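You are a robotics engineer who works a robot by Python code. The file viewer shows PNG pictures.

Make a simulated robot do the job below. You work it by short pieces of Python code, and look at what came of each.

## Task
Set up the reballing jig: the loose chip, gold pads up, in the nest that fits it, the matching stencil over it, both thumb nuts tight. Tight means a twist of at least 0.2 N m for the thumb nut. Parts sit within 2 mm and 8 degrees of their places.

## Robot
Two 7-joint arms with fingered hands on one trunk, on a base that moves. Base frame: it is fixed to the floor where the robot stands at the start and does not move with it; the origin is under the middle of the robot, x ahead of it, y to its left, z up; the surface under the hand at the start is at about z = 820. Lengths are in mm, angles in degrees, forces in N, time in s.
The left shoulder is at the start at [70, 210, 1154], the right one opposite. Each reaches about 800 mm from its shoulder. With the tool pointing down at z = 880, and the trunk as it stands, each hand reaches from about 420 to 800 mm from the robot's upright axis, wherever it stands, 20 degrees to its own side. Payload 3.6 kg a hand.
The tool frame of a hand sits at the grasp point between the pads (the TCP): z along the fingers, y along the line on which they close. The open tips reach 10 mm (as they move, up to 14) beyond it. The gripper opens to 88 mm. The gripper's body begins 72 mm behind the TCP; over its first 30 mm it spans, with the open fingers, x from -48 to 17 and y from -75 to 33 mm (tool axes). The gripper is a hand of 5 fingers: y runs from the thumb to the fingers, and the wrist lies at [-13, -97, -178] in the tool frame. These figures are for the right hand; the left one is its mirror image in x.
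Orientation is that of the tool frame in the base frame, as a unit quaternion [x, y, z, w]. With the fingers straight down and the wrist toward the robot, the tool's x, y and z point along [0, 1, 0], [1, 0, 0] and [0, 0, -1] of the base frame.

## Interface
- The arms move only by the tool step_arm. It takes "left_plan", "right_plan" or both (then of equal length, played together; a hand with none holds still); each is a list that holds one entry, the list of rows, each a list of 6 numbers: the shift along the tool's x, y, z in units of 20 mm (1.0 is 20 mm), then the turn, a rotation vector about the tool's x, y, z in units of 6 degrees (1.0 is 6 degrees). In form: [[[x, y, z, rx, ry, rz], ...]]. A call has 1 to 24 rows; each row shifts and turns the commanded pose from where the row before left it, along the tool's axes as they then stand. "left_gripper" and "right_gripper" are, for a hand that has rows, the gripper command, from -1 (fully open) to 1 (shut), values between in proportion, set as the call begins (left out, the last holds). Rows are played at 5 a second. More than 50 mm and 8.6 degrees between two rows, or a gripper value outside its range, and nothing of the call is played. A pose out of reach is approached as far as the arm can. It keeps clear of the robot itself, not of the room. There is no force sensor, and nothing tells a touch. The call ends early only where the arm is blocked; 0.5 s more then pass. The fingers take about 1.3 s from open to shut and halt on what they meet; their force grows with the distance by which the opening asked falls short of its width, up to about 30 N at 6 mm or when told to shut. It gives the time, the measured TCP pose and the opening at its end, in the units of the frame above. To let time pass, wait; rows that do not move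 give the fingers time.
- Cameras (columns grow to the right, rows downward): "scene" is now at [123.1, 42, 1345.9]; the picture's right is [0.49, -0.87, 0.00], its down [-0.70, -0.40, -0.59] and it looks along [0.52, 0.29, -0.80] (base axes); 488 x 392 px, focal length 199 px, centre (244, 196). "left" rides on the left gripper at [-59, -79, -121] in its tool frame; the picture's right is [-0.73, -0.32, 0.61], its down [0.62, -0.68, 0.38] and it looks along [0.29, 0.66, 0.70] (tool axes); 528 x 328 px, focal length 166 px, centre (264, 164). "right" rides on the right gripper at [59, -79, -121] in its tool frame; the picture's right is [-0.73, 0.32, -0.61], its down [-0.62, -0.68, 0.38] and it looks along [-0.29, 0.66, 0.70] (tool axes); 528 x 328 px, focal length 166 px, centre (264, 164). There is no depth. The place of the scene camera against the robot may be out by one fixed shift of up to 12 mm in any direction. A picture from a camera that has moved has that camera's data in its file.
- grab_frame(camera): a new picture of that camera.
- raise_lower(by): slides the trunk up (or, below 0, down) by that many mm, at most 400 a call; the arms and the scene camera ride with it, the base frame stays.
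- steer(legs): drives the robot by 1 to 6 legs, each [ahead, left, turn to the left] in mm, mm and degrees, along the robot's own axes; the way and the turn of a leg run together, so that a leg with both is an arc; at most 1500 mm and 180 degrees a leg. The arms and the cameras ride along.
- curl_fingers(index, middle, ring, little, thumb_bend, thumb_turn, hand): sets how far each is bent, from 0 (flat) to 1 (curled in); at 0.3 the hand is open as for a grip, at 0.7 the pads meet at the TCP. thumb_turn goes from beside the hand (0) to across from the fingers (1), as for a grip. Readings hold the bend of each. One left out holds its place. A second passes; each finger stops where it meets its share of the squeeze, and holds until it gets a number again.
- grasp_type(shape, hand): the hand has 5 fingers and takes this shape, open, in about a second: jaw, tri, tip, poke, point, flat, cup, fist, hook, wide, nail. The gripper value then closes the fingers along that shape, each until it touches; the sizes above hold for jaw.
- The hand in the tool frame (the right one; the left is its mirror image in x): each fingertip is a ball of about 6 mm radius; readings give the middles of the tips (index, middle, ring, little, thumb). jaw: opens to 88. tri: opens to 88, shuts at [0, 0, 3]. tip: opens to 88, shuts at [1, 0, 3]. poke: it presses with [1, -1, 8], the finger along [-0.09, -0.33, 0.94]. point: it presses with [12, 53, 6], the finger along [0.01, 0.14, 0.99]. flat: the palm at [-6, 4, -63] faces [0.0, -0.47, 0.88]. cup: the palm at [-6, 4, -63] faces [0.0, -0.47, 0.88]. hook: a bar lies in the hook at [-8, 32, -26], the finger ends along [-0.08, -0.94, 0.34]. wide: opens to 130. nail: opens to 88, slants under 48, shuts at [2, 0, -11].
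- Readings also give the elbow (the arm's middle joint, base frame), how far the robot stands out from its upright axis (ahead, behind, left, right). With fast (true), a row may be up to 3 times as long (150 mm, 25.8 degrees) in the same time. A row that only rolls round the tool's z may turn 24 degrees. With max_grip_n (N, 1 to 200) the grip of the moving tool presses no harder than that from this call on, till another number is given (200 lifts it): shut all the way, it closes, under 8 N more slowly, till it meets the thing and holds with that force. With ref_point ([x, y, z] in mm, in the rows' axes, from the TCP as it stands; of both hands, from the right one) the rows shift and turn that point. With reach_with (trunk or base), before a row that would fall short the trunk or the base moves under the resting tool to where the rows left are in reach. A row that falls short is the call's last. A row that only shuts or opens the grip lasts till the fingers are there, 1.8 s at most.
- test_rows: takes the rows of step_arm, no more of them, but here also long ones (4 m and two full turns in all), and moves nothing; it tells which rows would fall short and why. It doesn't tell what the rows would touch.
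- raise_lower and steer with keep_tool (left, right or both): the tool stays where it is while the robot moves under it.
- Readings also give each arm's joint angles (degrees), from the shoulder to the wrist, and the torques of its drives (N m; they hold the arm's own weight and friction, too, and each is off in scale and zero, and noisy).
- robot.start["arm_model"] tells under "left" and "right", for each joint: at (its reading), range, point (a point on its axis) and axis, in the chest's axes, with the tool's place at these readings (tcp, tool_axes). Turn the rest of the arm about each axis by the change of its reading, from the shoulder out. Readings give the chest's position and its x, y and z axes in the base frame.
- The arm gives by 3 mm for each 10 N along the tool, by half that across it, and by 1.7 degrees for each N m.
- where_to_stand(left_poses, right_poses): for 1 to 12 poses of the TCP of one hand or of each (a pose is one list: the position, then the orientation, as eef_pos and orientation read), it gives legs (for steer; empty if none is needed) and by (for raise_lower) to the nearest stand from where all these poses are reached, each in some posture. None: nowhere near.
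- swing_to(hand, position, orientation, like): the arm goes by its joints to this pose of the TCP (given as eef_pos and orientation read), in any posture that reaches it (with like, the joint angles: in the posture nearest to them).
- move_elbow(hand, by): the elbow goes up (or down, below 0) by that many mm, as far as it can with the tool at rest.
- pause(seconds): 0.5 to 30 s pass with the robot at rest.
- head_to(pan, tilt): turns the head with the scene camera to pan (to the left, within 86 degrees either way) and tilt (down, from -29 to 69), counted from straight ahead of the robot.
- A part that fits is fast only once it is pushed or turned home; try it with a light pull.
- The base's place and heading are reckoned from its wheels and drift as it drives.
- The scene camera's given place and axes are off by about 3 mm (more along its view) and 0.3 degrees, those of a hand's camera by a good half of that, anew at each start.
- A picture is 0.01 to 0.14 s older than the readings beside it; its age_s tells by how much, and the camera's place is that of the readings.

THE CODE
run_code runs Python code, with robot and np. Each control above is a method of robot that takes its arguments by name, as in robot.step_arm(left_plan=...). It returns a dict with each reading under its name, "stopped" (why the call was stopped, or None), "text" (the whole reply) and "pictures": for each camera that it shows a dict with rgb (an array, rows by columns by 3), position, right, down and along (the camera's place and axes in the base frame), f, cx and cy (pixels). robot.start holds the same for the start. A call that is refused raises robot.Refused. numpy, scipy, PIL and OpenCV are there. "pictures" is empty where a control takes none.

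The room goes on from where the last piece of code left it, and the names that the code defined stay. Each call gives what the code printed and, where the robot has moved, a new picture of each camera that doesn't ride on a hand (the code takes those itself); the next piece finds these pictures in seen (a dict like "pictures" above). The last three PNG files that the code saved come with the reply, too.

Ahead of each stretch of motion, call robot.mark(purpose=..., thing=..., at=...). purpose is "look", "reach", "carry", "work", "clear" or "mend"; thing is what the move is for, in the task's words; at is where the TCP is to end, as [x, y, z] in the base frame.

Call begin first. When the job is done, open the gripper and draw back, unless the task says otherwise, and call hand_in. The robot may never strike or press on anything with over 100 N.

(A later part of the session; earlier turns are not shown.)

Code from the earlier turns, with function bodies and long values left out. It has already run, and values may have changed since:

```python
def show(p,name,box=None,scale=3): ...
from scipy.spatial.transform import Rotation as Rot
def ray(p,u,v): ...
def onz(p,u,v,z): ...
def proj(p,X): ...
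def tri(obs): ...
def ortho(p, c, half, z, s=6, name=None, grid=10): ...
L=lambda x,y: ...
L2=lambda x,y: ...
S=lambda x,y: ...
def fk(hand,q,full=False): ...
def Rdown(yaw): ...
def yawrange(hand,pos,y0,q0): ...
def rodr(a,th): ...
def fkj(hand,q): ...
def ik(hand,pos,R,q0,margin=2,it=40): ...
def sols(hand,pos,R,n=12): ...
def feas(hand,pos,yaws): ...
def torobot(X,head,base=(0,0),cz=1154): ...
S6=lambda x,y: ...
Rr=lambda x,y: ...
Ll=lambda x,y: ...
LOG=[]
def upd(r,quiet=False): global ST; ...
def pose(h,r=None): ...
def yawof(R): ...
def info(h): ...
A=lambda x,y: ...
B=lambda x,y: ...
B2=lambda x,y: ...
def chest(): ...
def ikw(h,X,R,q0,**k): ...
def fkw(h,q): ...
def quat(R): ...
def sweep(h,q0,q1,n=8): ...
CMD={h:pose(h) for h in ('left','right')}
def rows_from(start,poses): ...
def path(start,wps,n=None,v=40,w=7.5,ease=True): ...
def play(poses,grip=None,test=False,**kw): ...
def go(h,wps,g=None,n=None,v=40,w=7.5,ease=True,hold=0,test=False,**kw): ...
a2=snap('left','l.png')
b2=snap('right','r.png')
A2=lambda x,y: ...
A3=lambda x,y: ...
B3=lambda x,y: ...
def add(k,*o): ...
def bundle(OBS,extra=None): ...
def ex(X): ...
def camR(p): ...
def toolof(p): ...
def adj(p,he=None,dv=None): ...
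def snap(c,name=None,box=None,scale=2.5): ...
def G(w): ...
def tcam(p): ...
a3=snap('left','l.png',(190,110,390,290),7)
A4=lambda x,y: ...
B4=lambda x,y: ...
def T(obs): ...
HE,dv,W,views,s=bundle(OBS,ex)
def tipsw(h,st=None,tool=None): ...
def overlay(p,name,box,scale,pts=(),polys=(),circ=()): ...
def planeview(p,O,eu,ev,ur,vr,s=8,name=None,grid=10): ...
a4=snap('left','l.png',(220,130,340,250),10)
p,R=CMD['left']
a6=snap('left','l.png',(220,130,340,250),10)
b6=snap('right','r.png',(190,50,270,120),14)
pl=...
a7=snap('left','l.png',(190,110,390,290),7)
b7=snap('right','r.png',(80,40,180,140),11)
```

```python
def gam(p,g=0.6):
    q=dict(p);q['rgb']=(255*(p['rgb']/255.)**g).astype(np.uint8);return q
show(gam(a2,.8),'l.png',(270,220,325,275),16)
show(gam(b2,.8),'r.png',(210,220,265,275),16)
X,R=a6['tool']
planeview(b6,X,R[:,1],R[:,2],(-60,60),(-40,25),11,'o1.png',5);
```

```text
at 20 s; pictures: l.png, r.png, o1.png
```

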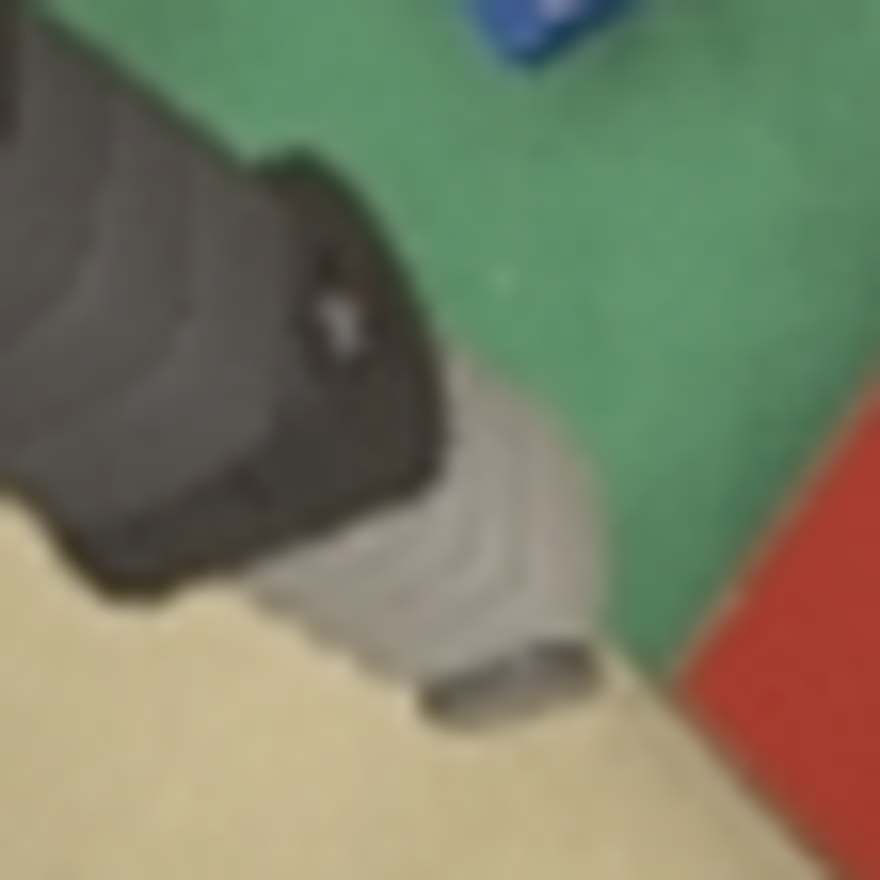

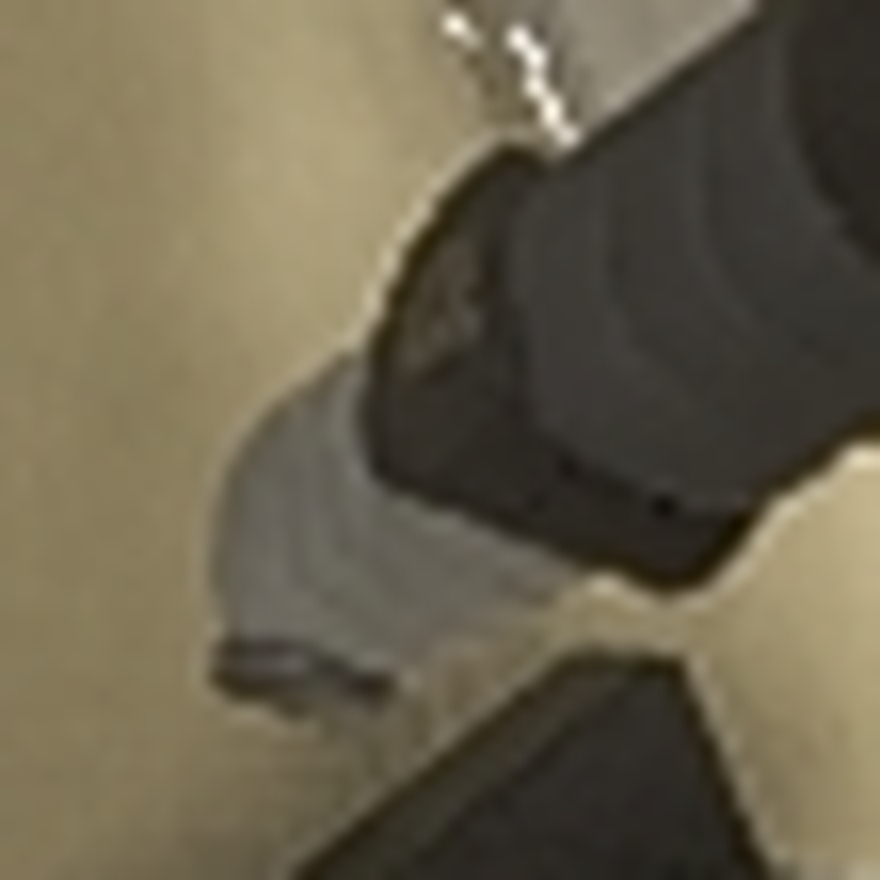

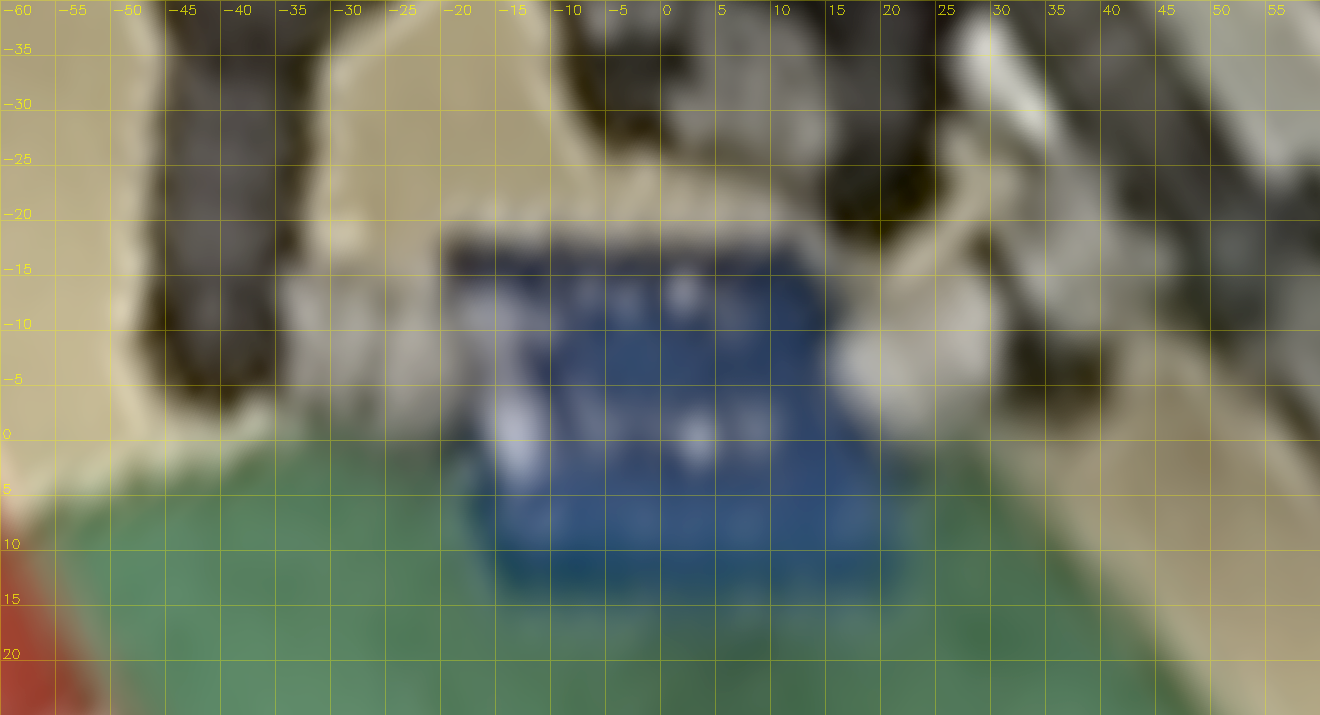

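```python
B7=lambda x,y:(180+x/13,55+y/13)
c=adj(b7)
for z in(822,823.5):
    p1=onz(c,*B7(483,488),z);p2=onz(c,*B7(590,637),z)
    print(p1,p2,np.linalg.norm(p1-p2),np.degrees(np.arctan2(*(p2-p1)[[1,0]])))
    for uv in[(553,372),(577,360),(668,530),(684,512)]:print(onz(c,*B7(*uv),z+35).round(1))
print(b7['tool'][0],b2['tool'][0],b6['tool'][0],b6['age_s'],a6['age_s'])
for k in('rh l','rh r','bs fl','chip'):print(k,(proj(c,W[k])-[180,55])*13)
```

```text
[451.92932363 458.73610276 822.        ] [478.25680226 433.29744618 822.        ] 36.60958043308925 -44.01633087785327
[451.4 455.9 857. ]
[455.6 463.  857. ]
[478. 431. 857.]
[480.9 438.2 857. ]
[451.50876903 456.91144381 823.5       ] [477.70903382 431.5957063  823.5       ] 36.43268368720845 -44.01633087785332
[450.9 453.9 858.5]
[455.2 460.9 858.5]
[477.4 429.1 858.5]
[480.3 436.2 858.5]
[ 451.17337766  126.32008718 1009.82766849] [ 451.05390995  126.82706158 1010.94977743] [ 451.27012188  126.22846768 1009.82851863] 0.028 0.039
rh l [196.8426851  239.15449725]
rh r [241.12837369 563.80263987]
bs fl [420.12041363 732.28516873]
chip [578.96228125 906.57373148]
at 20 s; pictures: none, as the robot has not moved
```

```python
def vert_len(p,top,bot,ztop):
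    c=adj(p);X=onz(c,*top,ztop);o,d=ray(c,*bot)
    s=np.dot(X[:2]-o[:2],d[:2])/np.dot(d[:2],d[:2]);return X.round(1),round(X[2]-(o+s*d)[2],2)
C4=lambda x,y:(220+x/10,130+y/10)
print('nest',vert_len(a4,C4(715,680),C4(746,703),829.5),vert_len(a6,C4(715,672),C4(748,697),858))
print('riser',vert_len(a4,C4(645,268),C4(681,304),831.6),vert_len(a4,C4(592,350),C4(628,385),831.6))
print('big riser',vert_len(a3,A4(1056,57)[1:],A4(1073,88)[1:],831.6))
print('jig',vert_len(a7,A4(1262,620)[1:],A4(1290,655)[1:],836))
show(gam(a4,.7),'l.png',(262,148,302,208),22)
show(gam(a3,.7),'l1.png',(305,105,370,150),20)
show(gam(a7,.7),'l2.png',(270,150,330,220),18)
```

```text
nest (array([452.6, 437.5, 829.5]), np.float64(5.38)) (array([453.7, 439.5, 858. ]), np.float64(5.97))
riser (array([485.5, 421.1, 831.6]), np.float64(6.8)) (array([483.1, 429.2, 831.6]), np.float64(6.68))
big riser (array([496.4, 358.8, 831.6]), np.float64(7.88))
jig (array([281.3, 247.7, 836. ]), np.float64(16.75))
at 20 s; pictures: l.png, l1.png, l2.png
```

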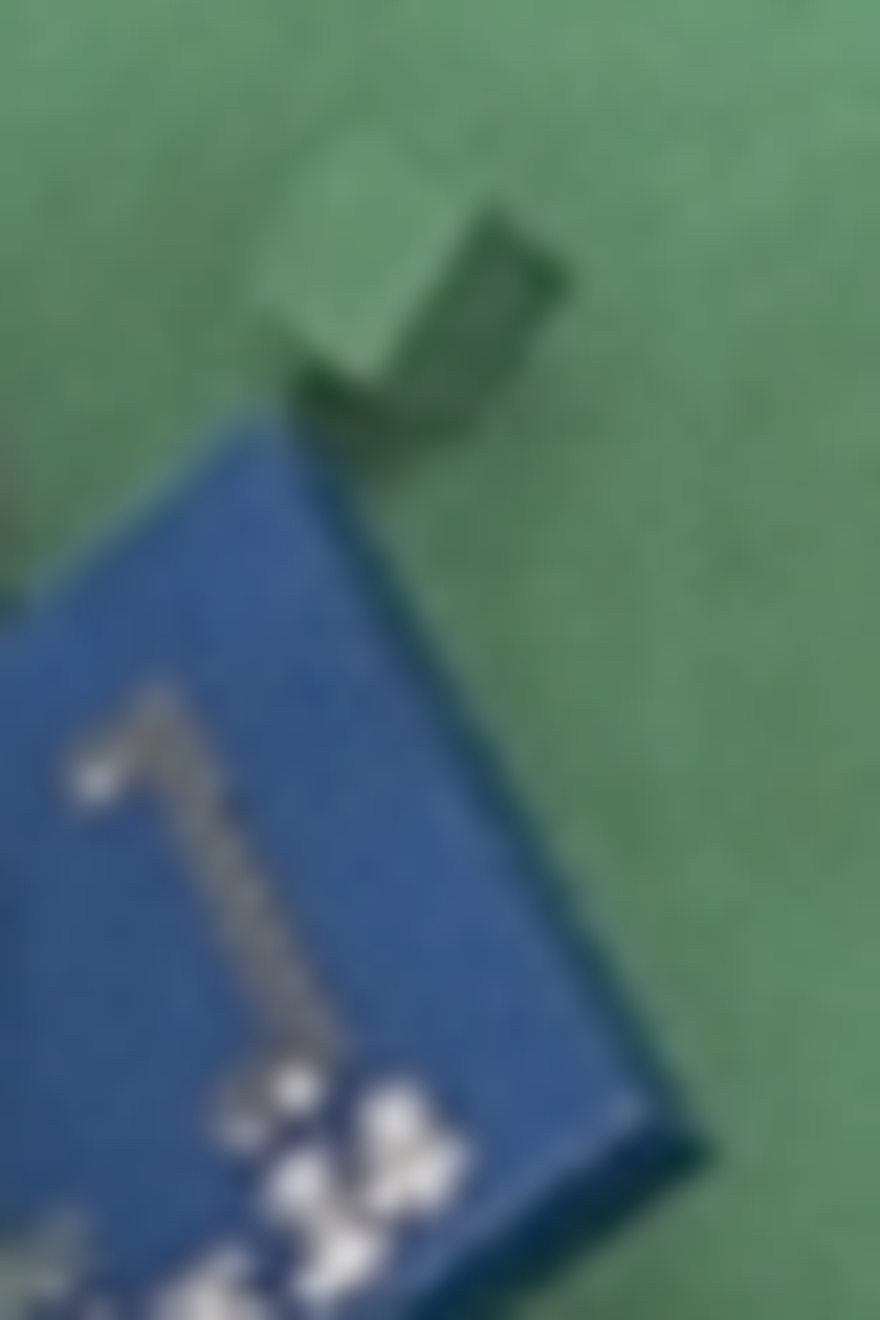

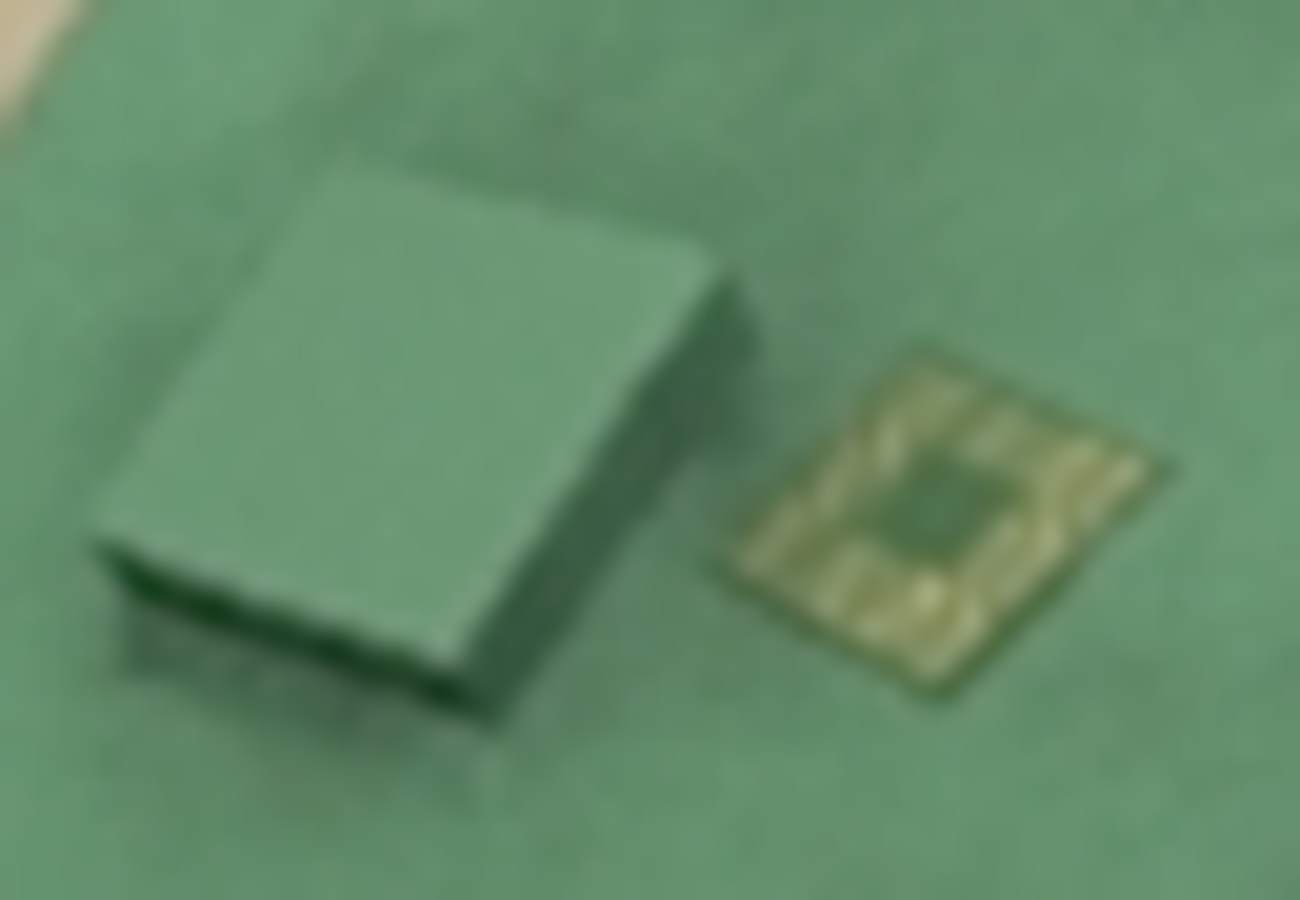

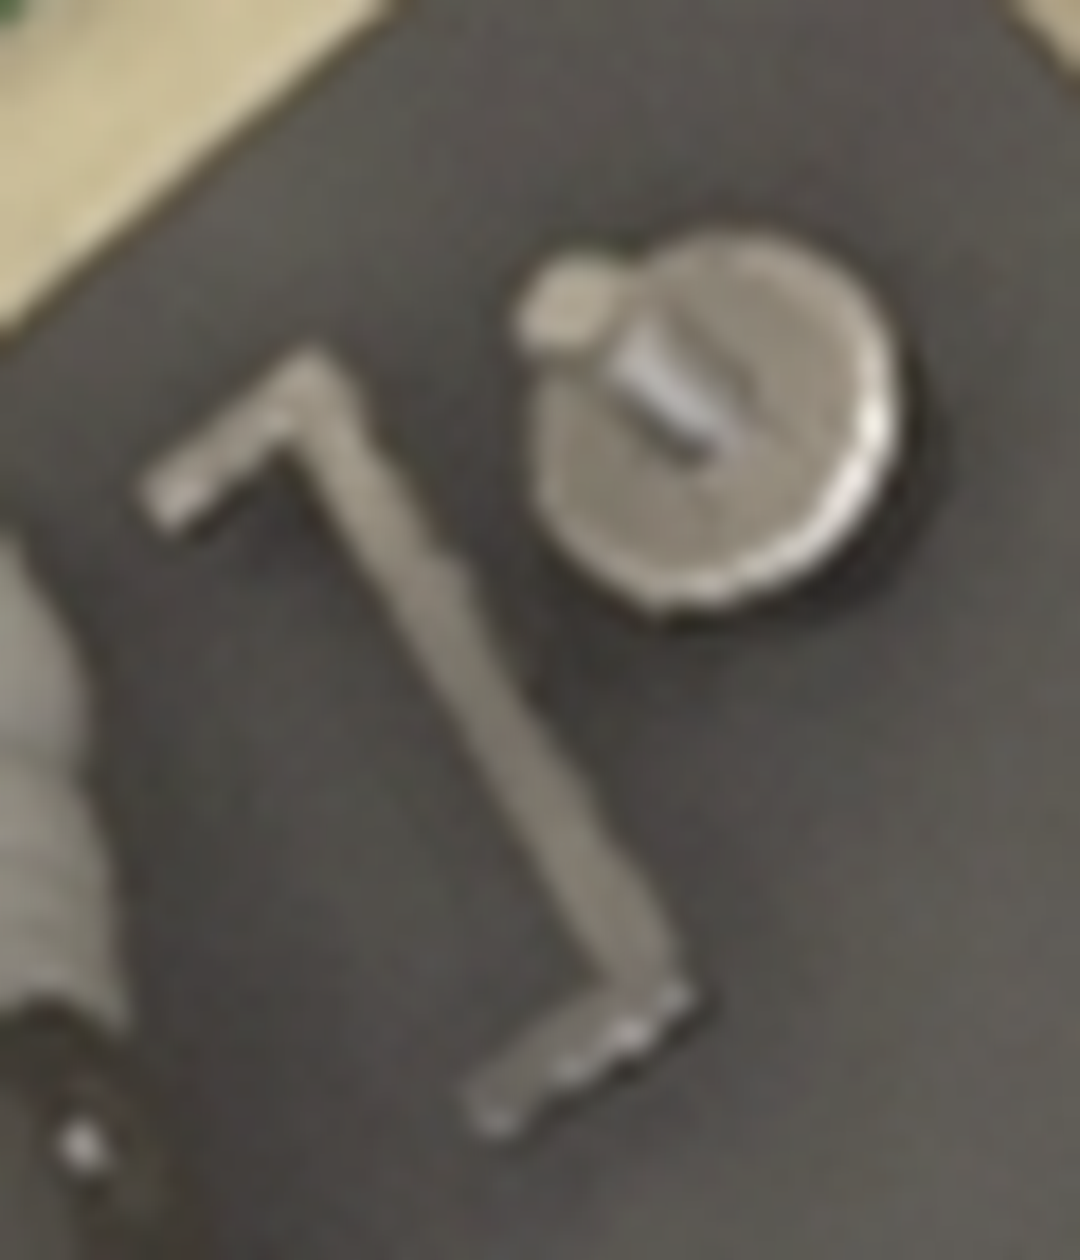

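```python
robot.mark(purpose='mend',thing='nest',at=[467,448,848])
go('left',[((308,324,880),Rdown(18)),((385,378,905),Rdown(32))],n=5)
upd(robot.grasp_type(shape='tip',hand='left'))
info('left')
go('left',[((450,434,900),Rdown(44)),((467,447,882),Rdown(46))],g=G(28),n=6,hold=1,max_grip_n=10)
info('left')
a8=snap('left','l.png',(220,130,340,250),10);b8=snap('right','r.png',(190,50,270,120),14)
print(tcam(a8),CMD['left'][0])
```

```text
left err [ 2.1 -1.7 -0.3] [-0.1   0.06 -0.15] w 0.1
left t 22.5 pos [387.  376.3 904.5] yaw 31.8 z [-0.002  0.001 -1.   ] w 79.8 
  q [87.6, 44.4, -99.2, 116.0, 46.3, -73.0, 82.4] elbow [64.3, 504.3, 1134.3] 
  tips [[0.4, 47.5, 2.2], [6.9, -2.4, -40.5], [20.9, -6.9, -48.1], [30.9, -7.1, -54.9], [-0.6, -48.4, 1.8]] 
  tq [12.69, 0.53, 7.86, 0.32, -0.51, 0.05, 0.02] bend [0.32, 0.94, 0.96, 0.98, 0.32, 0.98] chest [2.9, 2.1, 1147.5]
left err [ 2.1 -0.1 -1.3] [ 0.09  0.21 -0.05] w 28.2
left t 24.5 pos [469.1 446.9 880.7] yaw 46.0 z [-0.004  0.002 -1.   ] w 28.2 
  q [83.7, 32.7, -96.9, 86.7, 47.9, -69.9, 80.6] elbow [117.6, 476.5, 1115.7] 
  tips [[0.7, 18.8, 3.1], [8.8, -3.1, -38.6], [19.2, -6.2, -47.6], [29.8, -6.3, -51.4], [0.4, -20.4, 2.0]] 
  tq [15.18, 0.46, 7.65, 0.32, -0.59, 0.09, 0.03] bend [0.58, 0.93, 0.95, 0.96, 0.58, 1.0] chest [3.9, 1.9, 1149.8]
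(array([470.27, 449.48, 881.8 ]), np.float64(45.99), array([-0.003 ,  0.0033, -1.    ])) [467. 447. 882.]
at 25 s; pictures: scene, l.png, r.png
```

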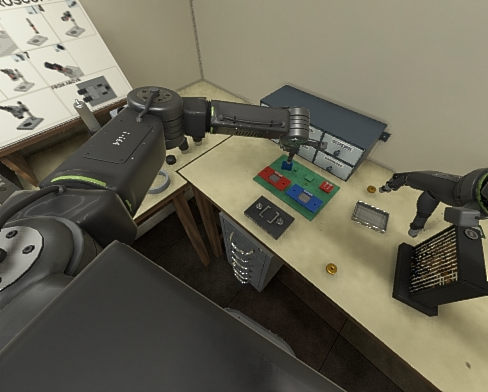

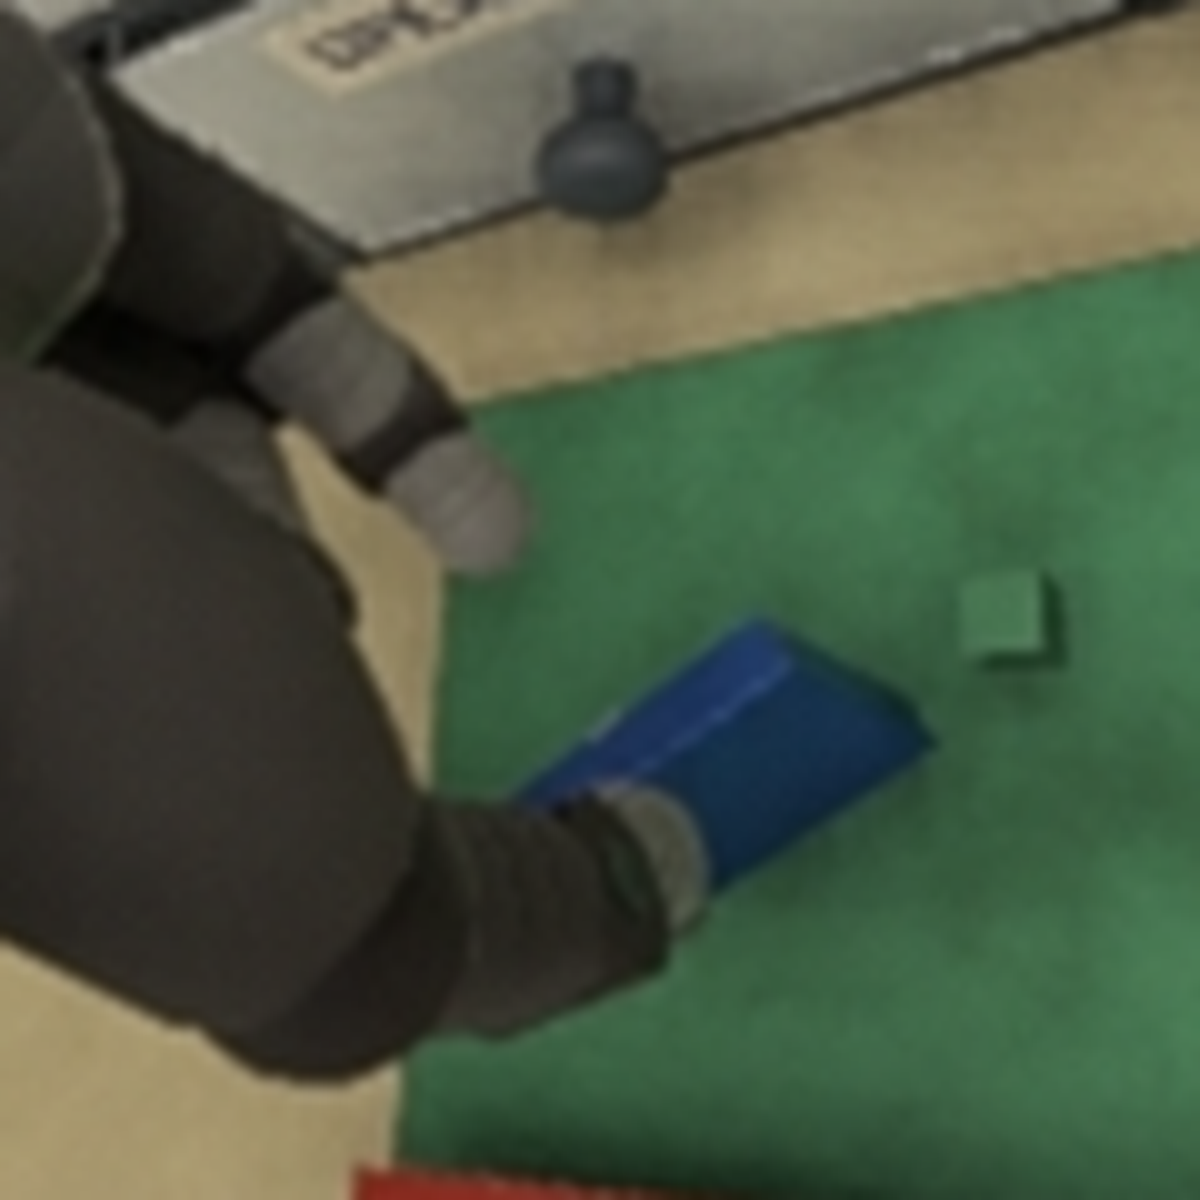

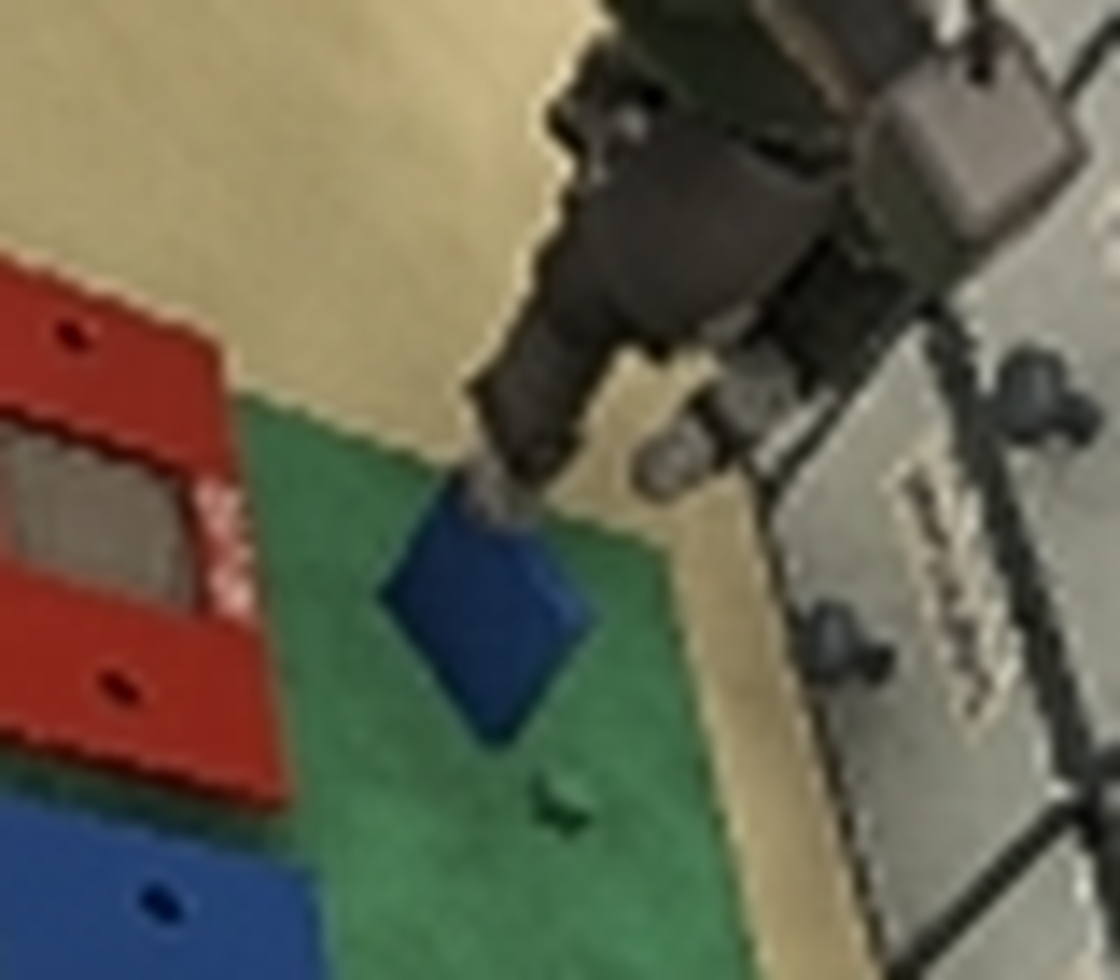

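```python
c=adj(a8)
for nm,uv,z in [('T top r',(762,617),858),('B top r',(797,656),858),('B bot r',(938,742),823.5),('T top mid',(515,800),858),('B top mid',(645,772),858),('B bot mid',(715,893),823.5),('riser nr',(1044,653),831.6),('riser fr',(1040,568),831.6),('red fl',(356,1166),837)]:
    print(nm,onz(c,*C4(*uv),z).round(1))
print(tri([(c,*C4(938,742)),(adj(b7),*B7(590,637))]),tri([(c,*C4(762,617)),(adj(b7),*B7(684,512))]),tri([(c,*C4(797,656)),(adj(b7),*B7(668,530))]))
B8=lambda x,y:(190+x/14,50+y/14)
print('index',tri([(c,*C4(478,520)),(adj(b8),*B8(665,470))]),'thumb',tri([(c,*C4(635,855)),(adj(b8),*B8(503,495))]))
print(tipsw('left',tool=a8['tool']),tipsw('left'))
tw=tipsw('left',tool=a8['tool'])
overlay(a8,'l.png',(240,160,340,250),12,pts=tw,circ=[(t,6) for t in tw])
for p in LOG:
    if p['cam']=='left' and 'left_eef_pos' in p['st']:
        X,R=pose('left',p['st']);print((p['tool'][0]-X).round(1),(R.T@(p['tool'][0]-X)).round(1),np.degrees(Rot.from_matrix(R.T@p['tool'][1]).as_rotvec()).round(2))
```

```text
T top r [480.8 440.  858. ]
B top r [477.8 435.2 858. ]
B bot r [476.8 435.3 823.5]
T top mid [456.9 463.  858. ]
B top mid [463.3 448.4 858. ]
B bot mid [453.9 457.6 823.5]
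riser nr [487.3 422.6 831.6]
riser fr [496.1 424.9 831.6]
red fl [412.2 486.5 837. ]
(array([478.26220447, 436.81544316, 819.28404226]), [array([ 0.51, -0.79]), array([-0.34, -0.27])]) (array([481.86863279, 442.28671034, 853.94032343]), [array([ 0.18, -0.29]), array([-0.13, -0.08])]) (array([479.60600515, 438.68821392, 851.23795937]), [array([ 0.48, -0.73]), array([-0.29, -0.24])])
index (array([483.35307652, 465.29991726, 873.44582928]), [array([ 0.62, -0.75]), array([-0.28, -0.31])]) thumb (array([455.81245991, 438.85755147, 870.27579205]), [array([ 0.29, -0.29]), array([-0.1 , -0.12])])
[[482.81778263 463.50270988 878.7068499 ]
 [455.80312985 435.09550878 879.79287957]] [[481.65664258 460.90362355 877.57441933]
 [454.6213959  432.51885279 878.73210055]]
[0.3 0.6 1. ] [ 0.6  0.2 -1. ] [-0.09 -0.09  0.04]
[-0.5  0.2  0.8] [ 0.2 -0.6 -0.8] [-0.11 -0.07  0.01]
[-0.1 -0.2 -0.6] [-0.2 -0.1  0.6] [ 0.06  0.16 -0.05]
[-0.1 -0.2 -0.7] [-0.2 -0.1  0.7] [ 0.06  0.09 -0.06]
[0.4 0.6 0.3] [ 0.6  0.4 -0.3] [-0.09  0.08  0.04]
[ 2.1 -0.2 -0.5] [-0.8  2.   0.5] [0.13 0.27 0.05]
[1.2 2.6 1.1] [ 1.   2.7 -1.1] [-0.1   0.04 -0.04]
at 25 s; pictures: l.png
```

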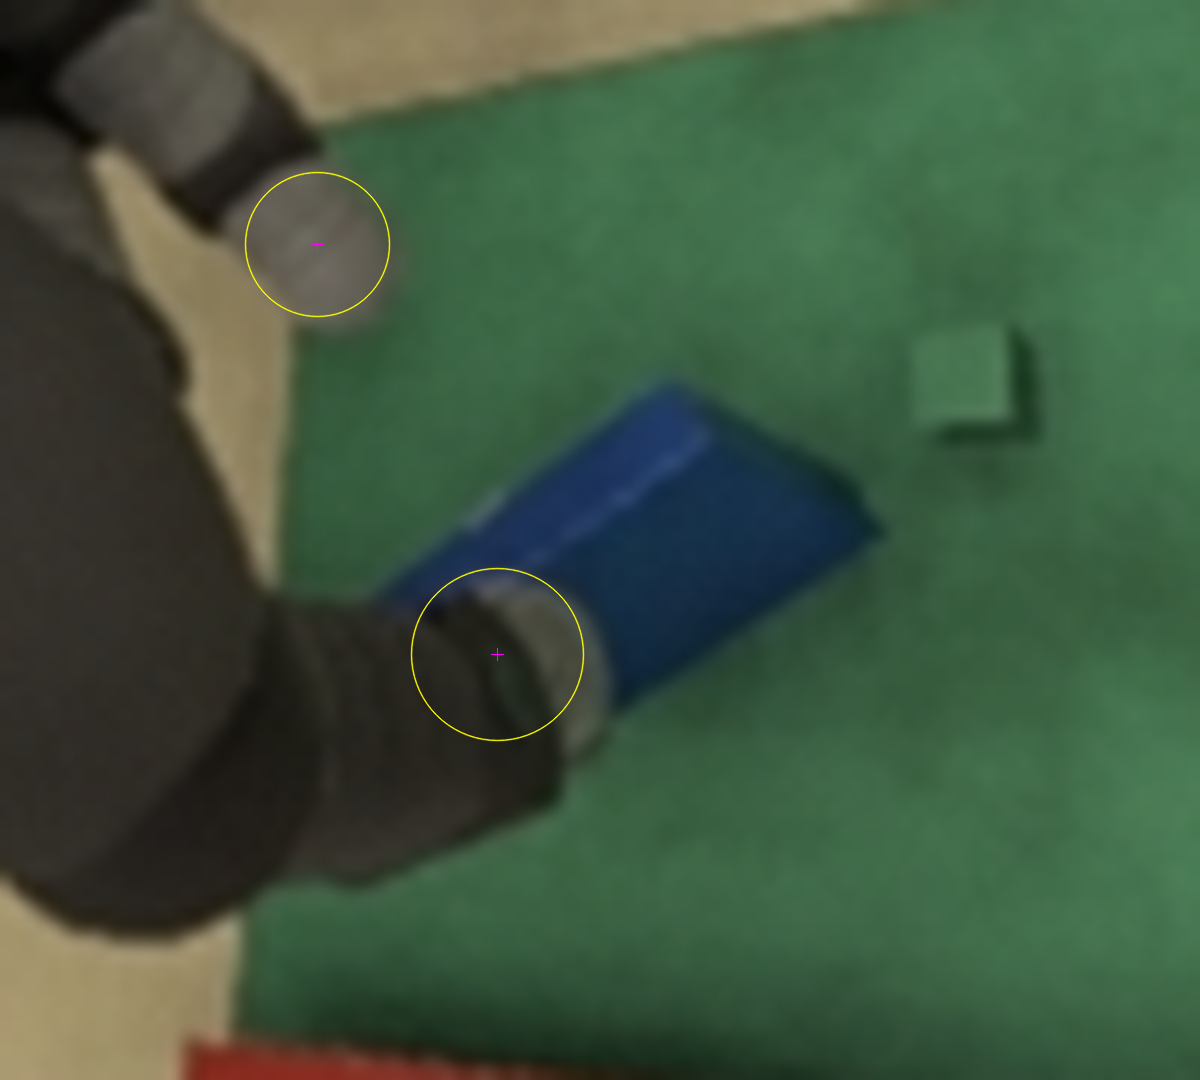

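```python
p,R=CMD['left']
q=p+[-2.4,0.3,0]
go('left',[((q[0],q[1],868),R),((q[0],q[1],848.5),R)],v=9)
info('left')
a9=snap('left','l.png',(220,130,340,250),10);b9=snap('right','r.png',(190,50,270,120),14)
print(tcam(a9),CMD['left'][0])
```

```text
left err [ 0.9 -0.6 -1.4] [ 0.26  0.02 -0.05] w 28.2
left t 26.1 pos [465.5 446.7 847.1] yaw 46.0 z [-0.     0.004 -1.   ] w 28.2 
  q [82.2, 32.1, -100.0, 85.6, 45.9, -66.7, 83.3] elbow [119.8, 475.7, 1103.7] 
  tips [[0.5, 19.6, 2.8], [7.1, -2.8, -40.0], [20.5, -6.0, -46.1], [31.4, -7.2, -52.1], [-0.4, -21.3, 2.2]] 
  tq [14.94, 0.85, 7.69, 0.23, -0.51, 0.07, 0.0] bend [0.57, 0.93, 0.95, 0.96, 0.58, 1.0] chest [2.9, 1.3, 1145.1]
(array([465.49, 448.53, 847.04]), np.float64(45.89), array([-0.0043,  0.0039, -1.    ])) [464.6 447.3 848.5]
at 26 s; pictures: scene, l.png, r.png
```

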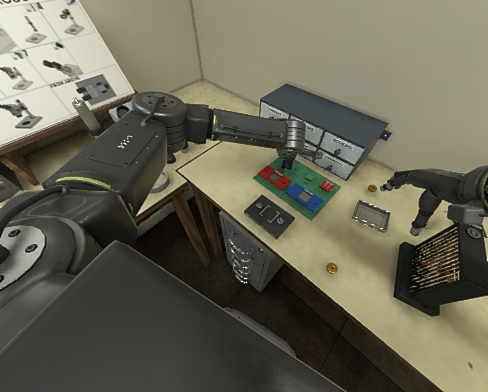

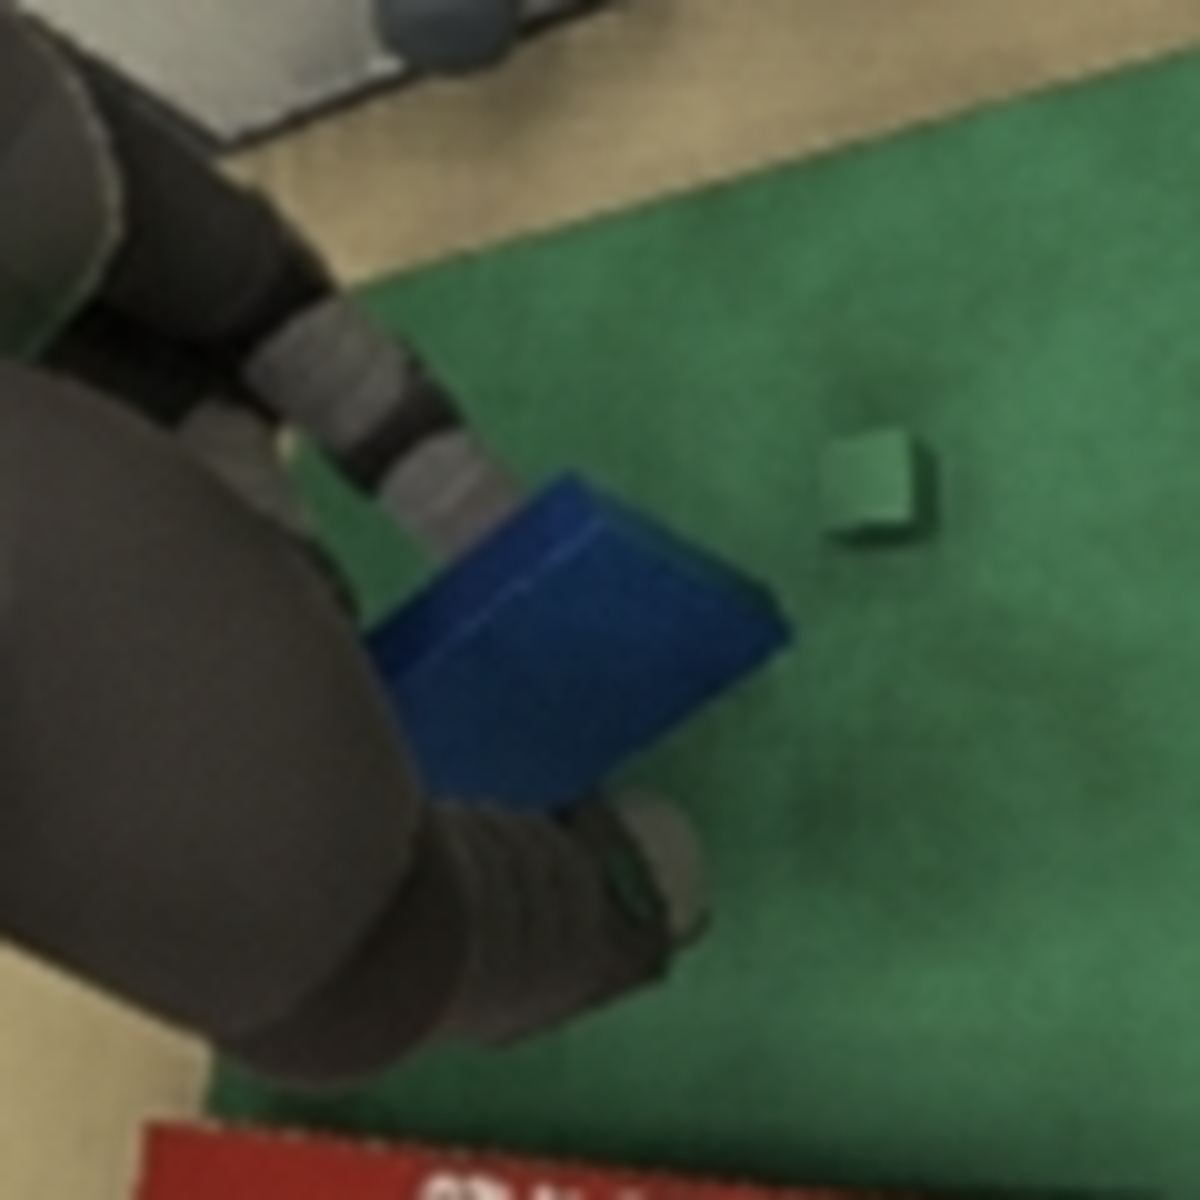

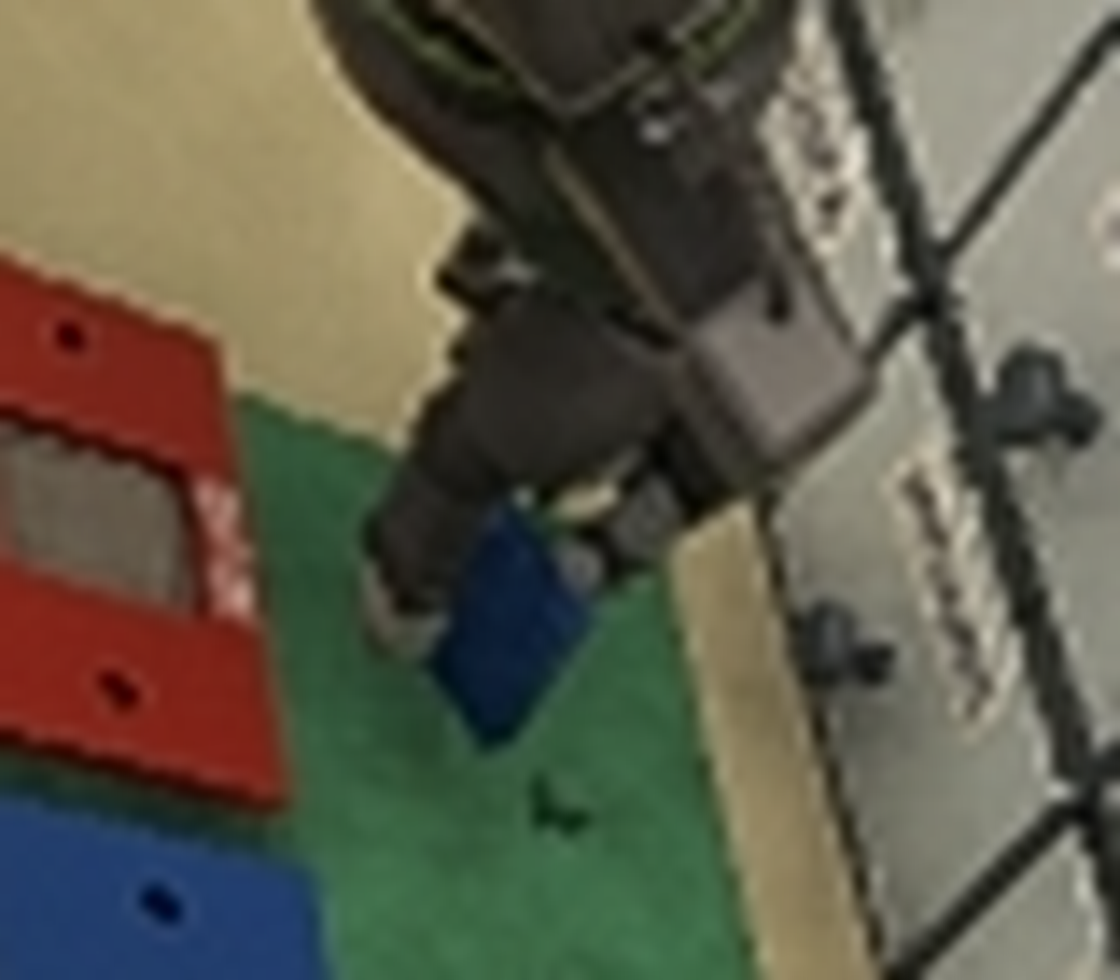

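```python
c=adj(a9);X,R=a9['tool']
for nm,uv,z in [('T top r',(569,470),858),('B top r',(606,515),858),('B bot r',(795,636),823.5),('T top mid',(365,637),858),('B bot mid',(610,775),823.5),('riser nr',(915,518),831.6),('red fl',(146,1122),837)]:
    Y=onz(c,*C4(*uv),z);print(nm,Y.round(1),(R.T@(Y-X)).round(1))
```

```text
T top r [479.4 439.8 858. ] [-16.    3.4 -11.1]
B top r [476.  434.7 858. ] [-17.1  -2.6 -11.1]
B bot r [474.8 434.8 823.5] [-16.3  -3.4  23.4]
T top mid [461.6 456.8 858. ] [  8.6   3.2 -10.9]
B bot mid [457.3 451.3 823.5] [ 7.7 -3.8 23.6]
riser nr [486.  421.4 831.6] [-33.7  -5.2  15.2]
red fl [410.5 485.7 837. ] [ 65.3 -11.6  10.4]
at 26 s; pictures: none, as the robot has not moved
```

```python
p,R=CMD['left']
go('left',[(p+[0,0,2],R)],g=1,n=1,hold=4,max_grip_n=8)
info('left')
p,R=CMD['left']
go('left',[(p+[0,0,36],R)],n=4,ease=False)
info('left')
a10=snap('left','l.png',(220,130,340,250),10);b10=snap('right','r.png',(190,50,270,120),14)
```

```text
left err [-0.3 -0.5 -2. ] [ 0.26  0.02 -0.05] w 1.7
left t 27.6 pos [464.3 446.8 848.5] yaw 46.0 z [-0.     0.004 -1.   ] w 1.7 
  q [82.2, 32.2, -99.9, 85.8, 45.9, -66.8, 83.2] elbow [116.2, 475.0, 1103.6] 
  tips [[-0.4, 5.3, 3.8], [7.6, -2.9, -41.9], [21.4, -6.0, -48.1], [30.7, -6.9, -53.4], [0.0, -9.5, 3.4]] 
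  tq [15.02, 0.02, 7.65, 0.18, -0.58, 0.05, 0.03] bend [0.69, 0.94, 0.96, 0.97, 0.68, 1.0] chest [3.0, 1.4, 1145.1]
left err [ 0.1 -1.6  0.4] [ 0.11 -0.04 -0.05] w 2.7
left t 29.1 pos [464.7 445.7 886.9] yaw 46.0 z [ 0.001  0.002 -1.   ] w 2.7 
  q [84.3, 33.3, -97.7, 88.0, 47.9, -69.9, 81.5] elbow [115.8, 478.6, 1123.3] 
  tips [[-0.4, 5.3, 3.8], [7.8, -2.1, -48.2], [21.1, -5.0, -54.0], [30.7, -4.8, -58.7], [-0.6, -9.5, 1.9]] 
  tq [15.75, 0.35, 7.79, -0.1, -0.5, 0.05, 0.01] bend [0.69, 1.0, 1.0, 1.0, 0.68, 1.0] chest [3.2, 1.7, 1155.4]
at 29 s; pictures: scene, l.png, r.png
```

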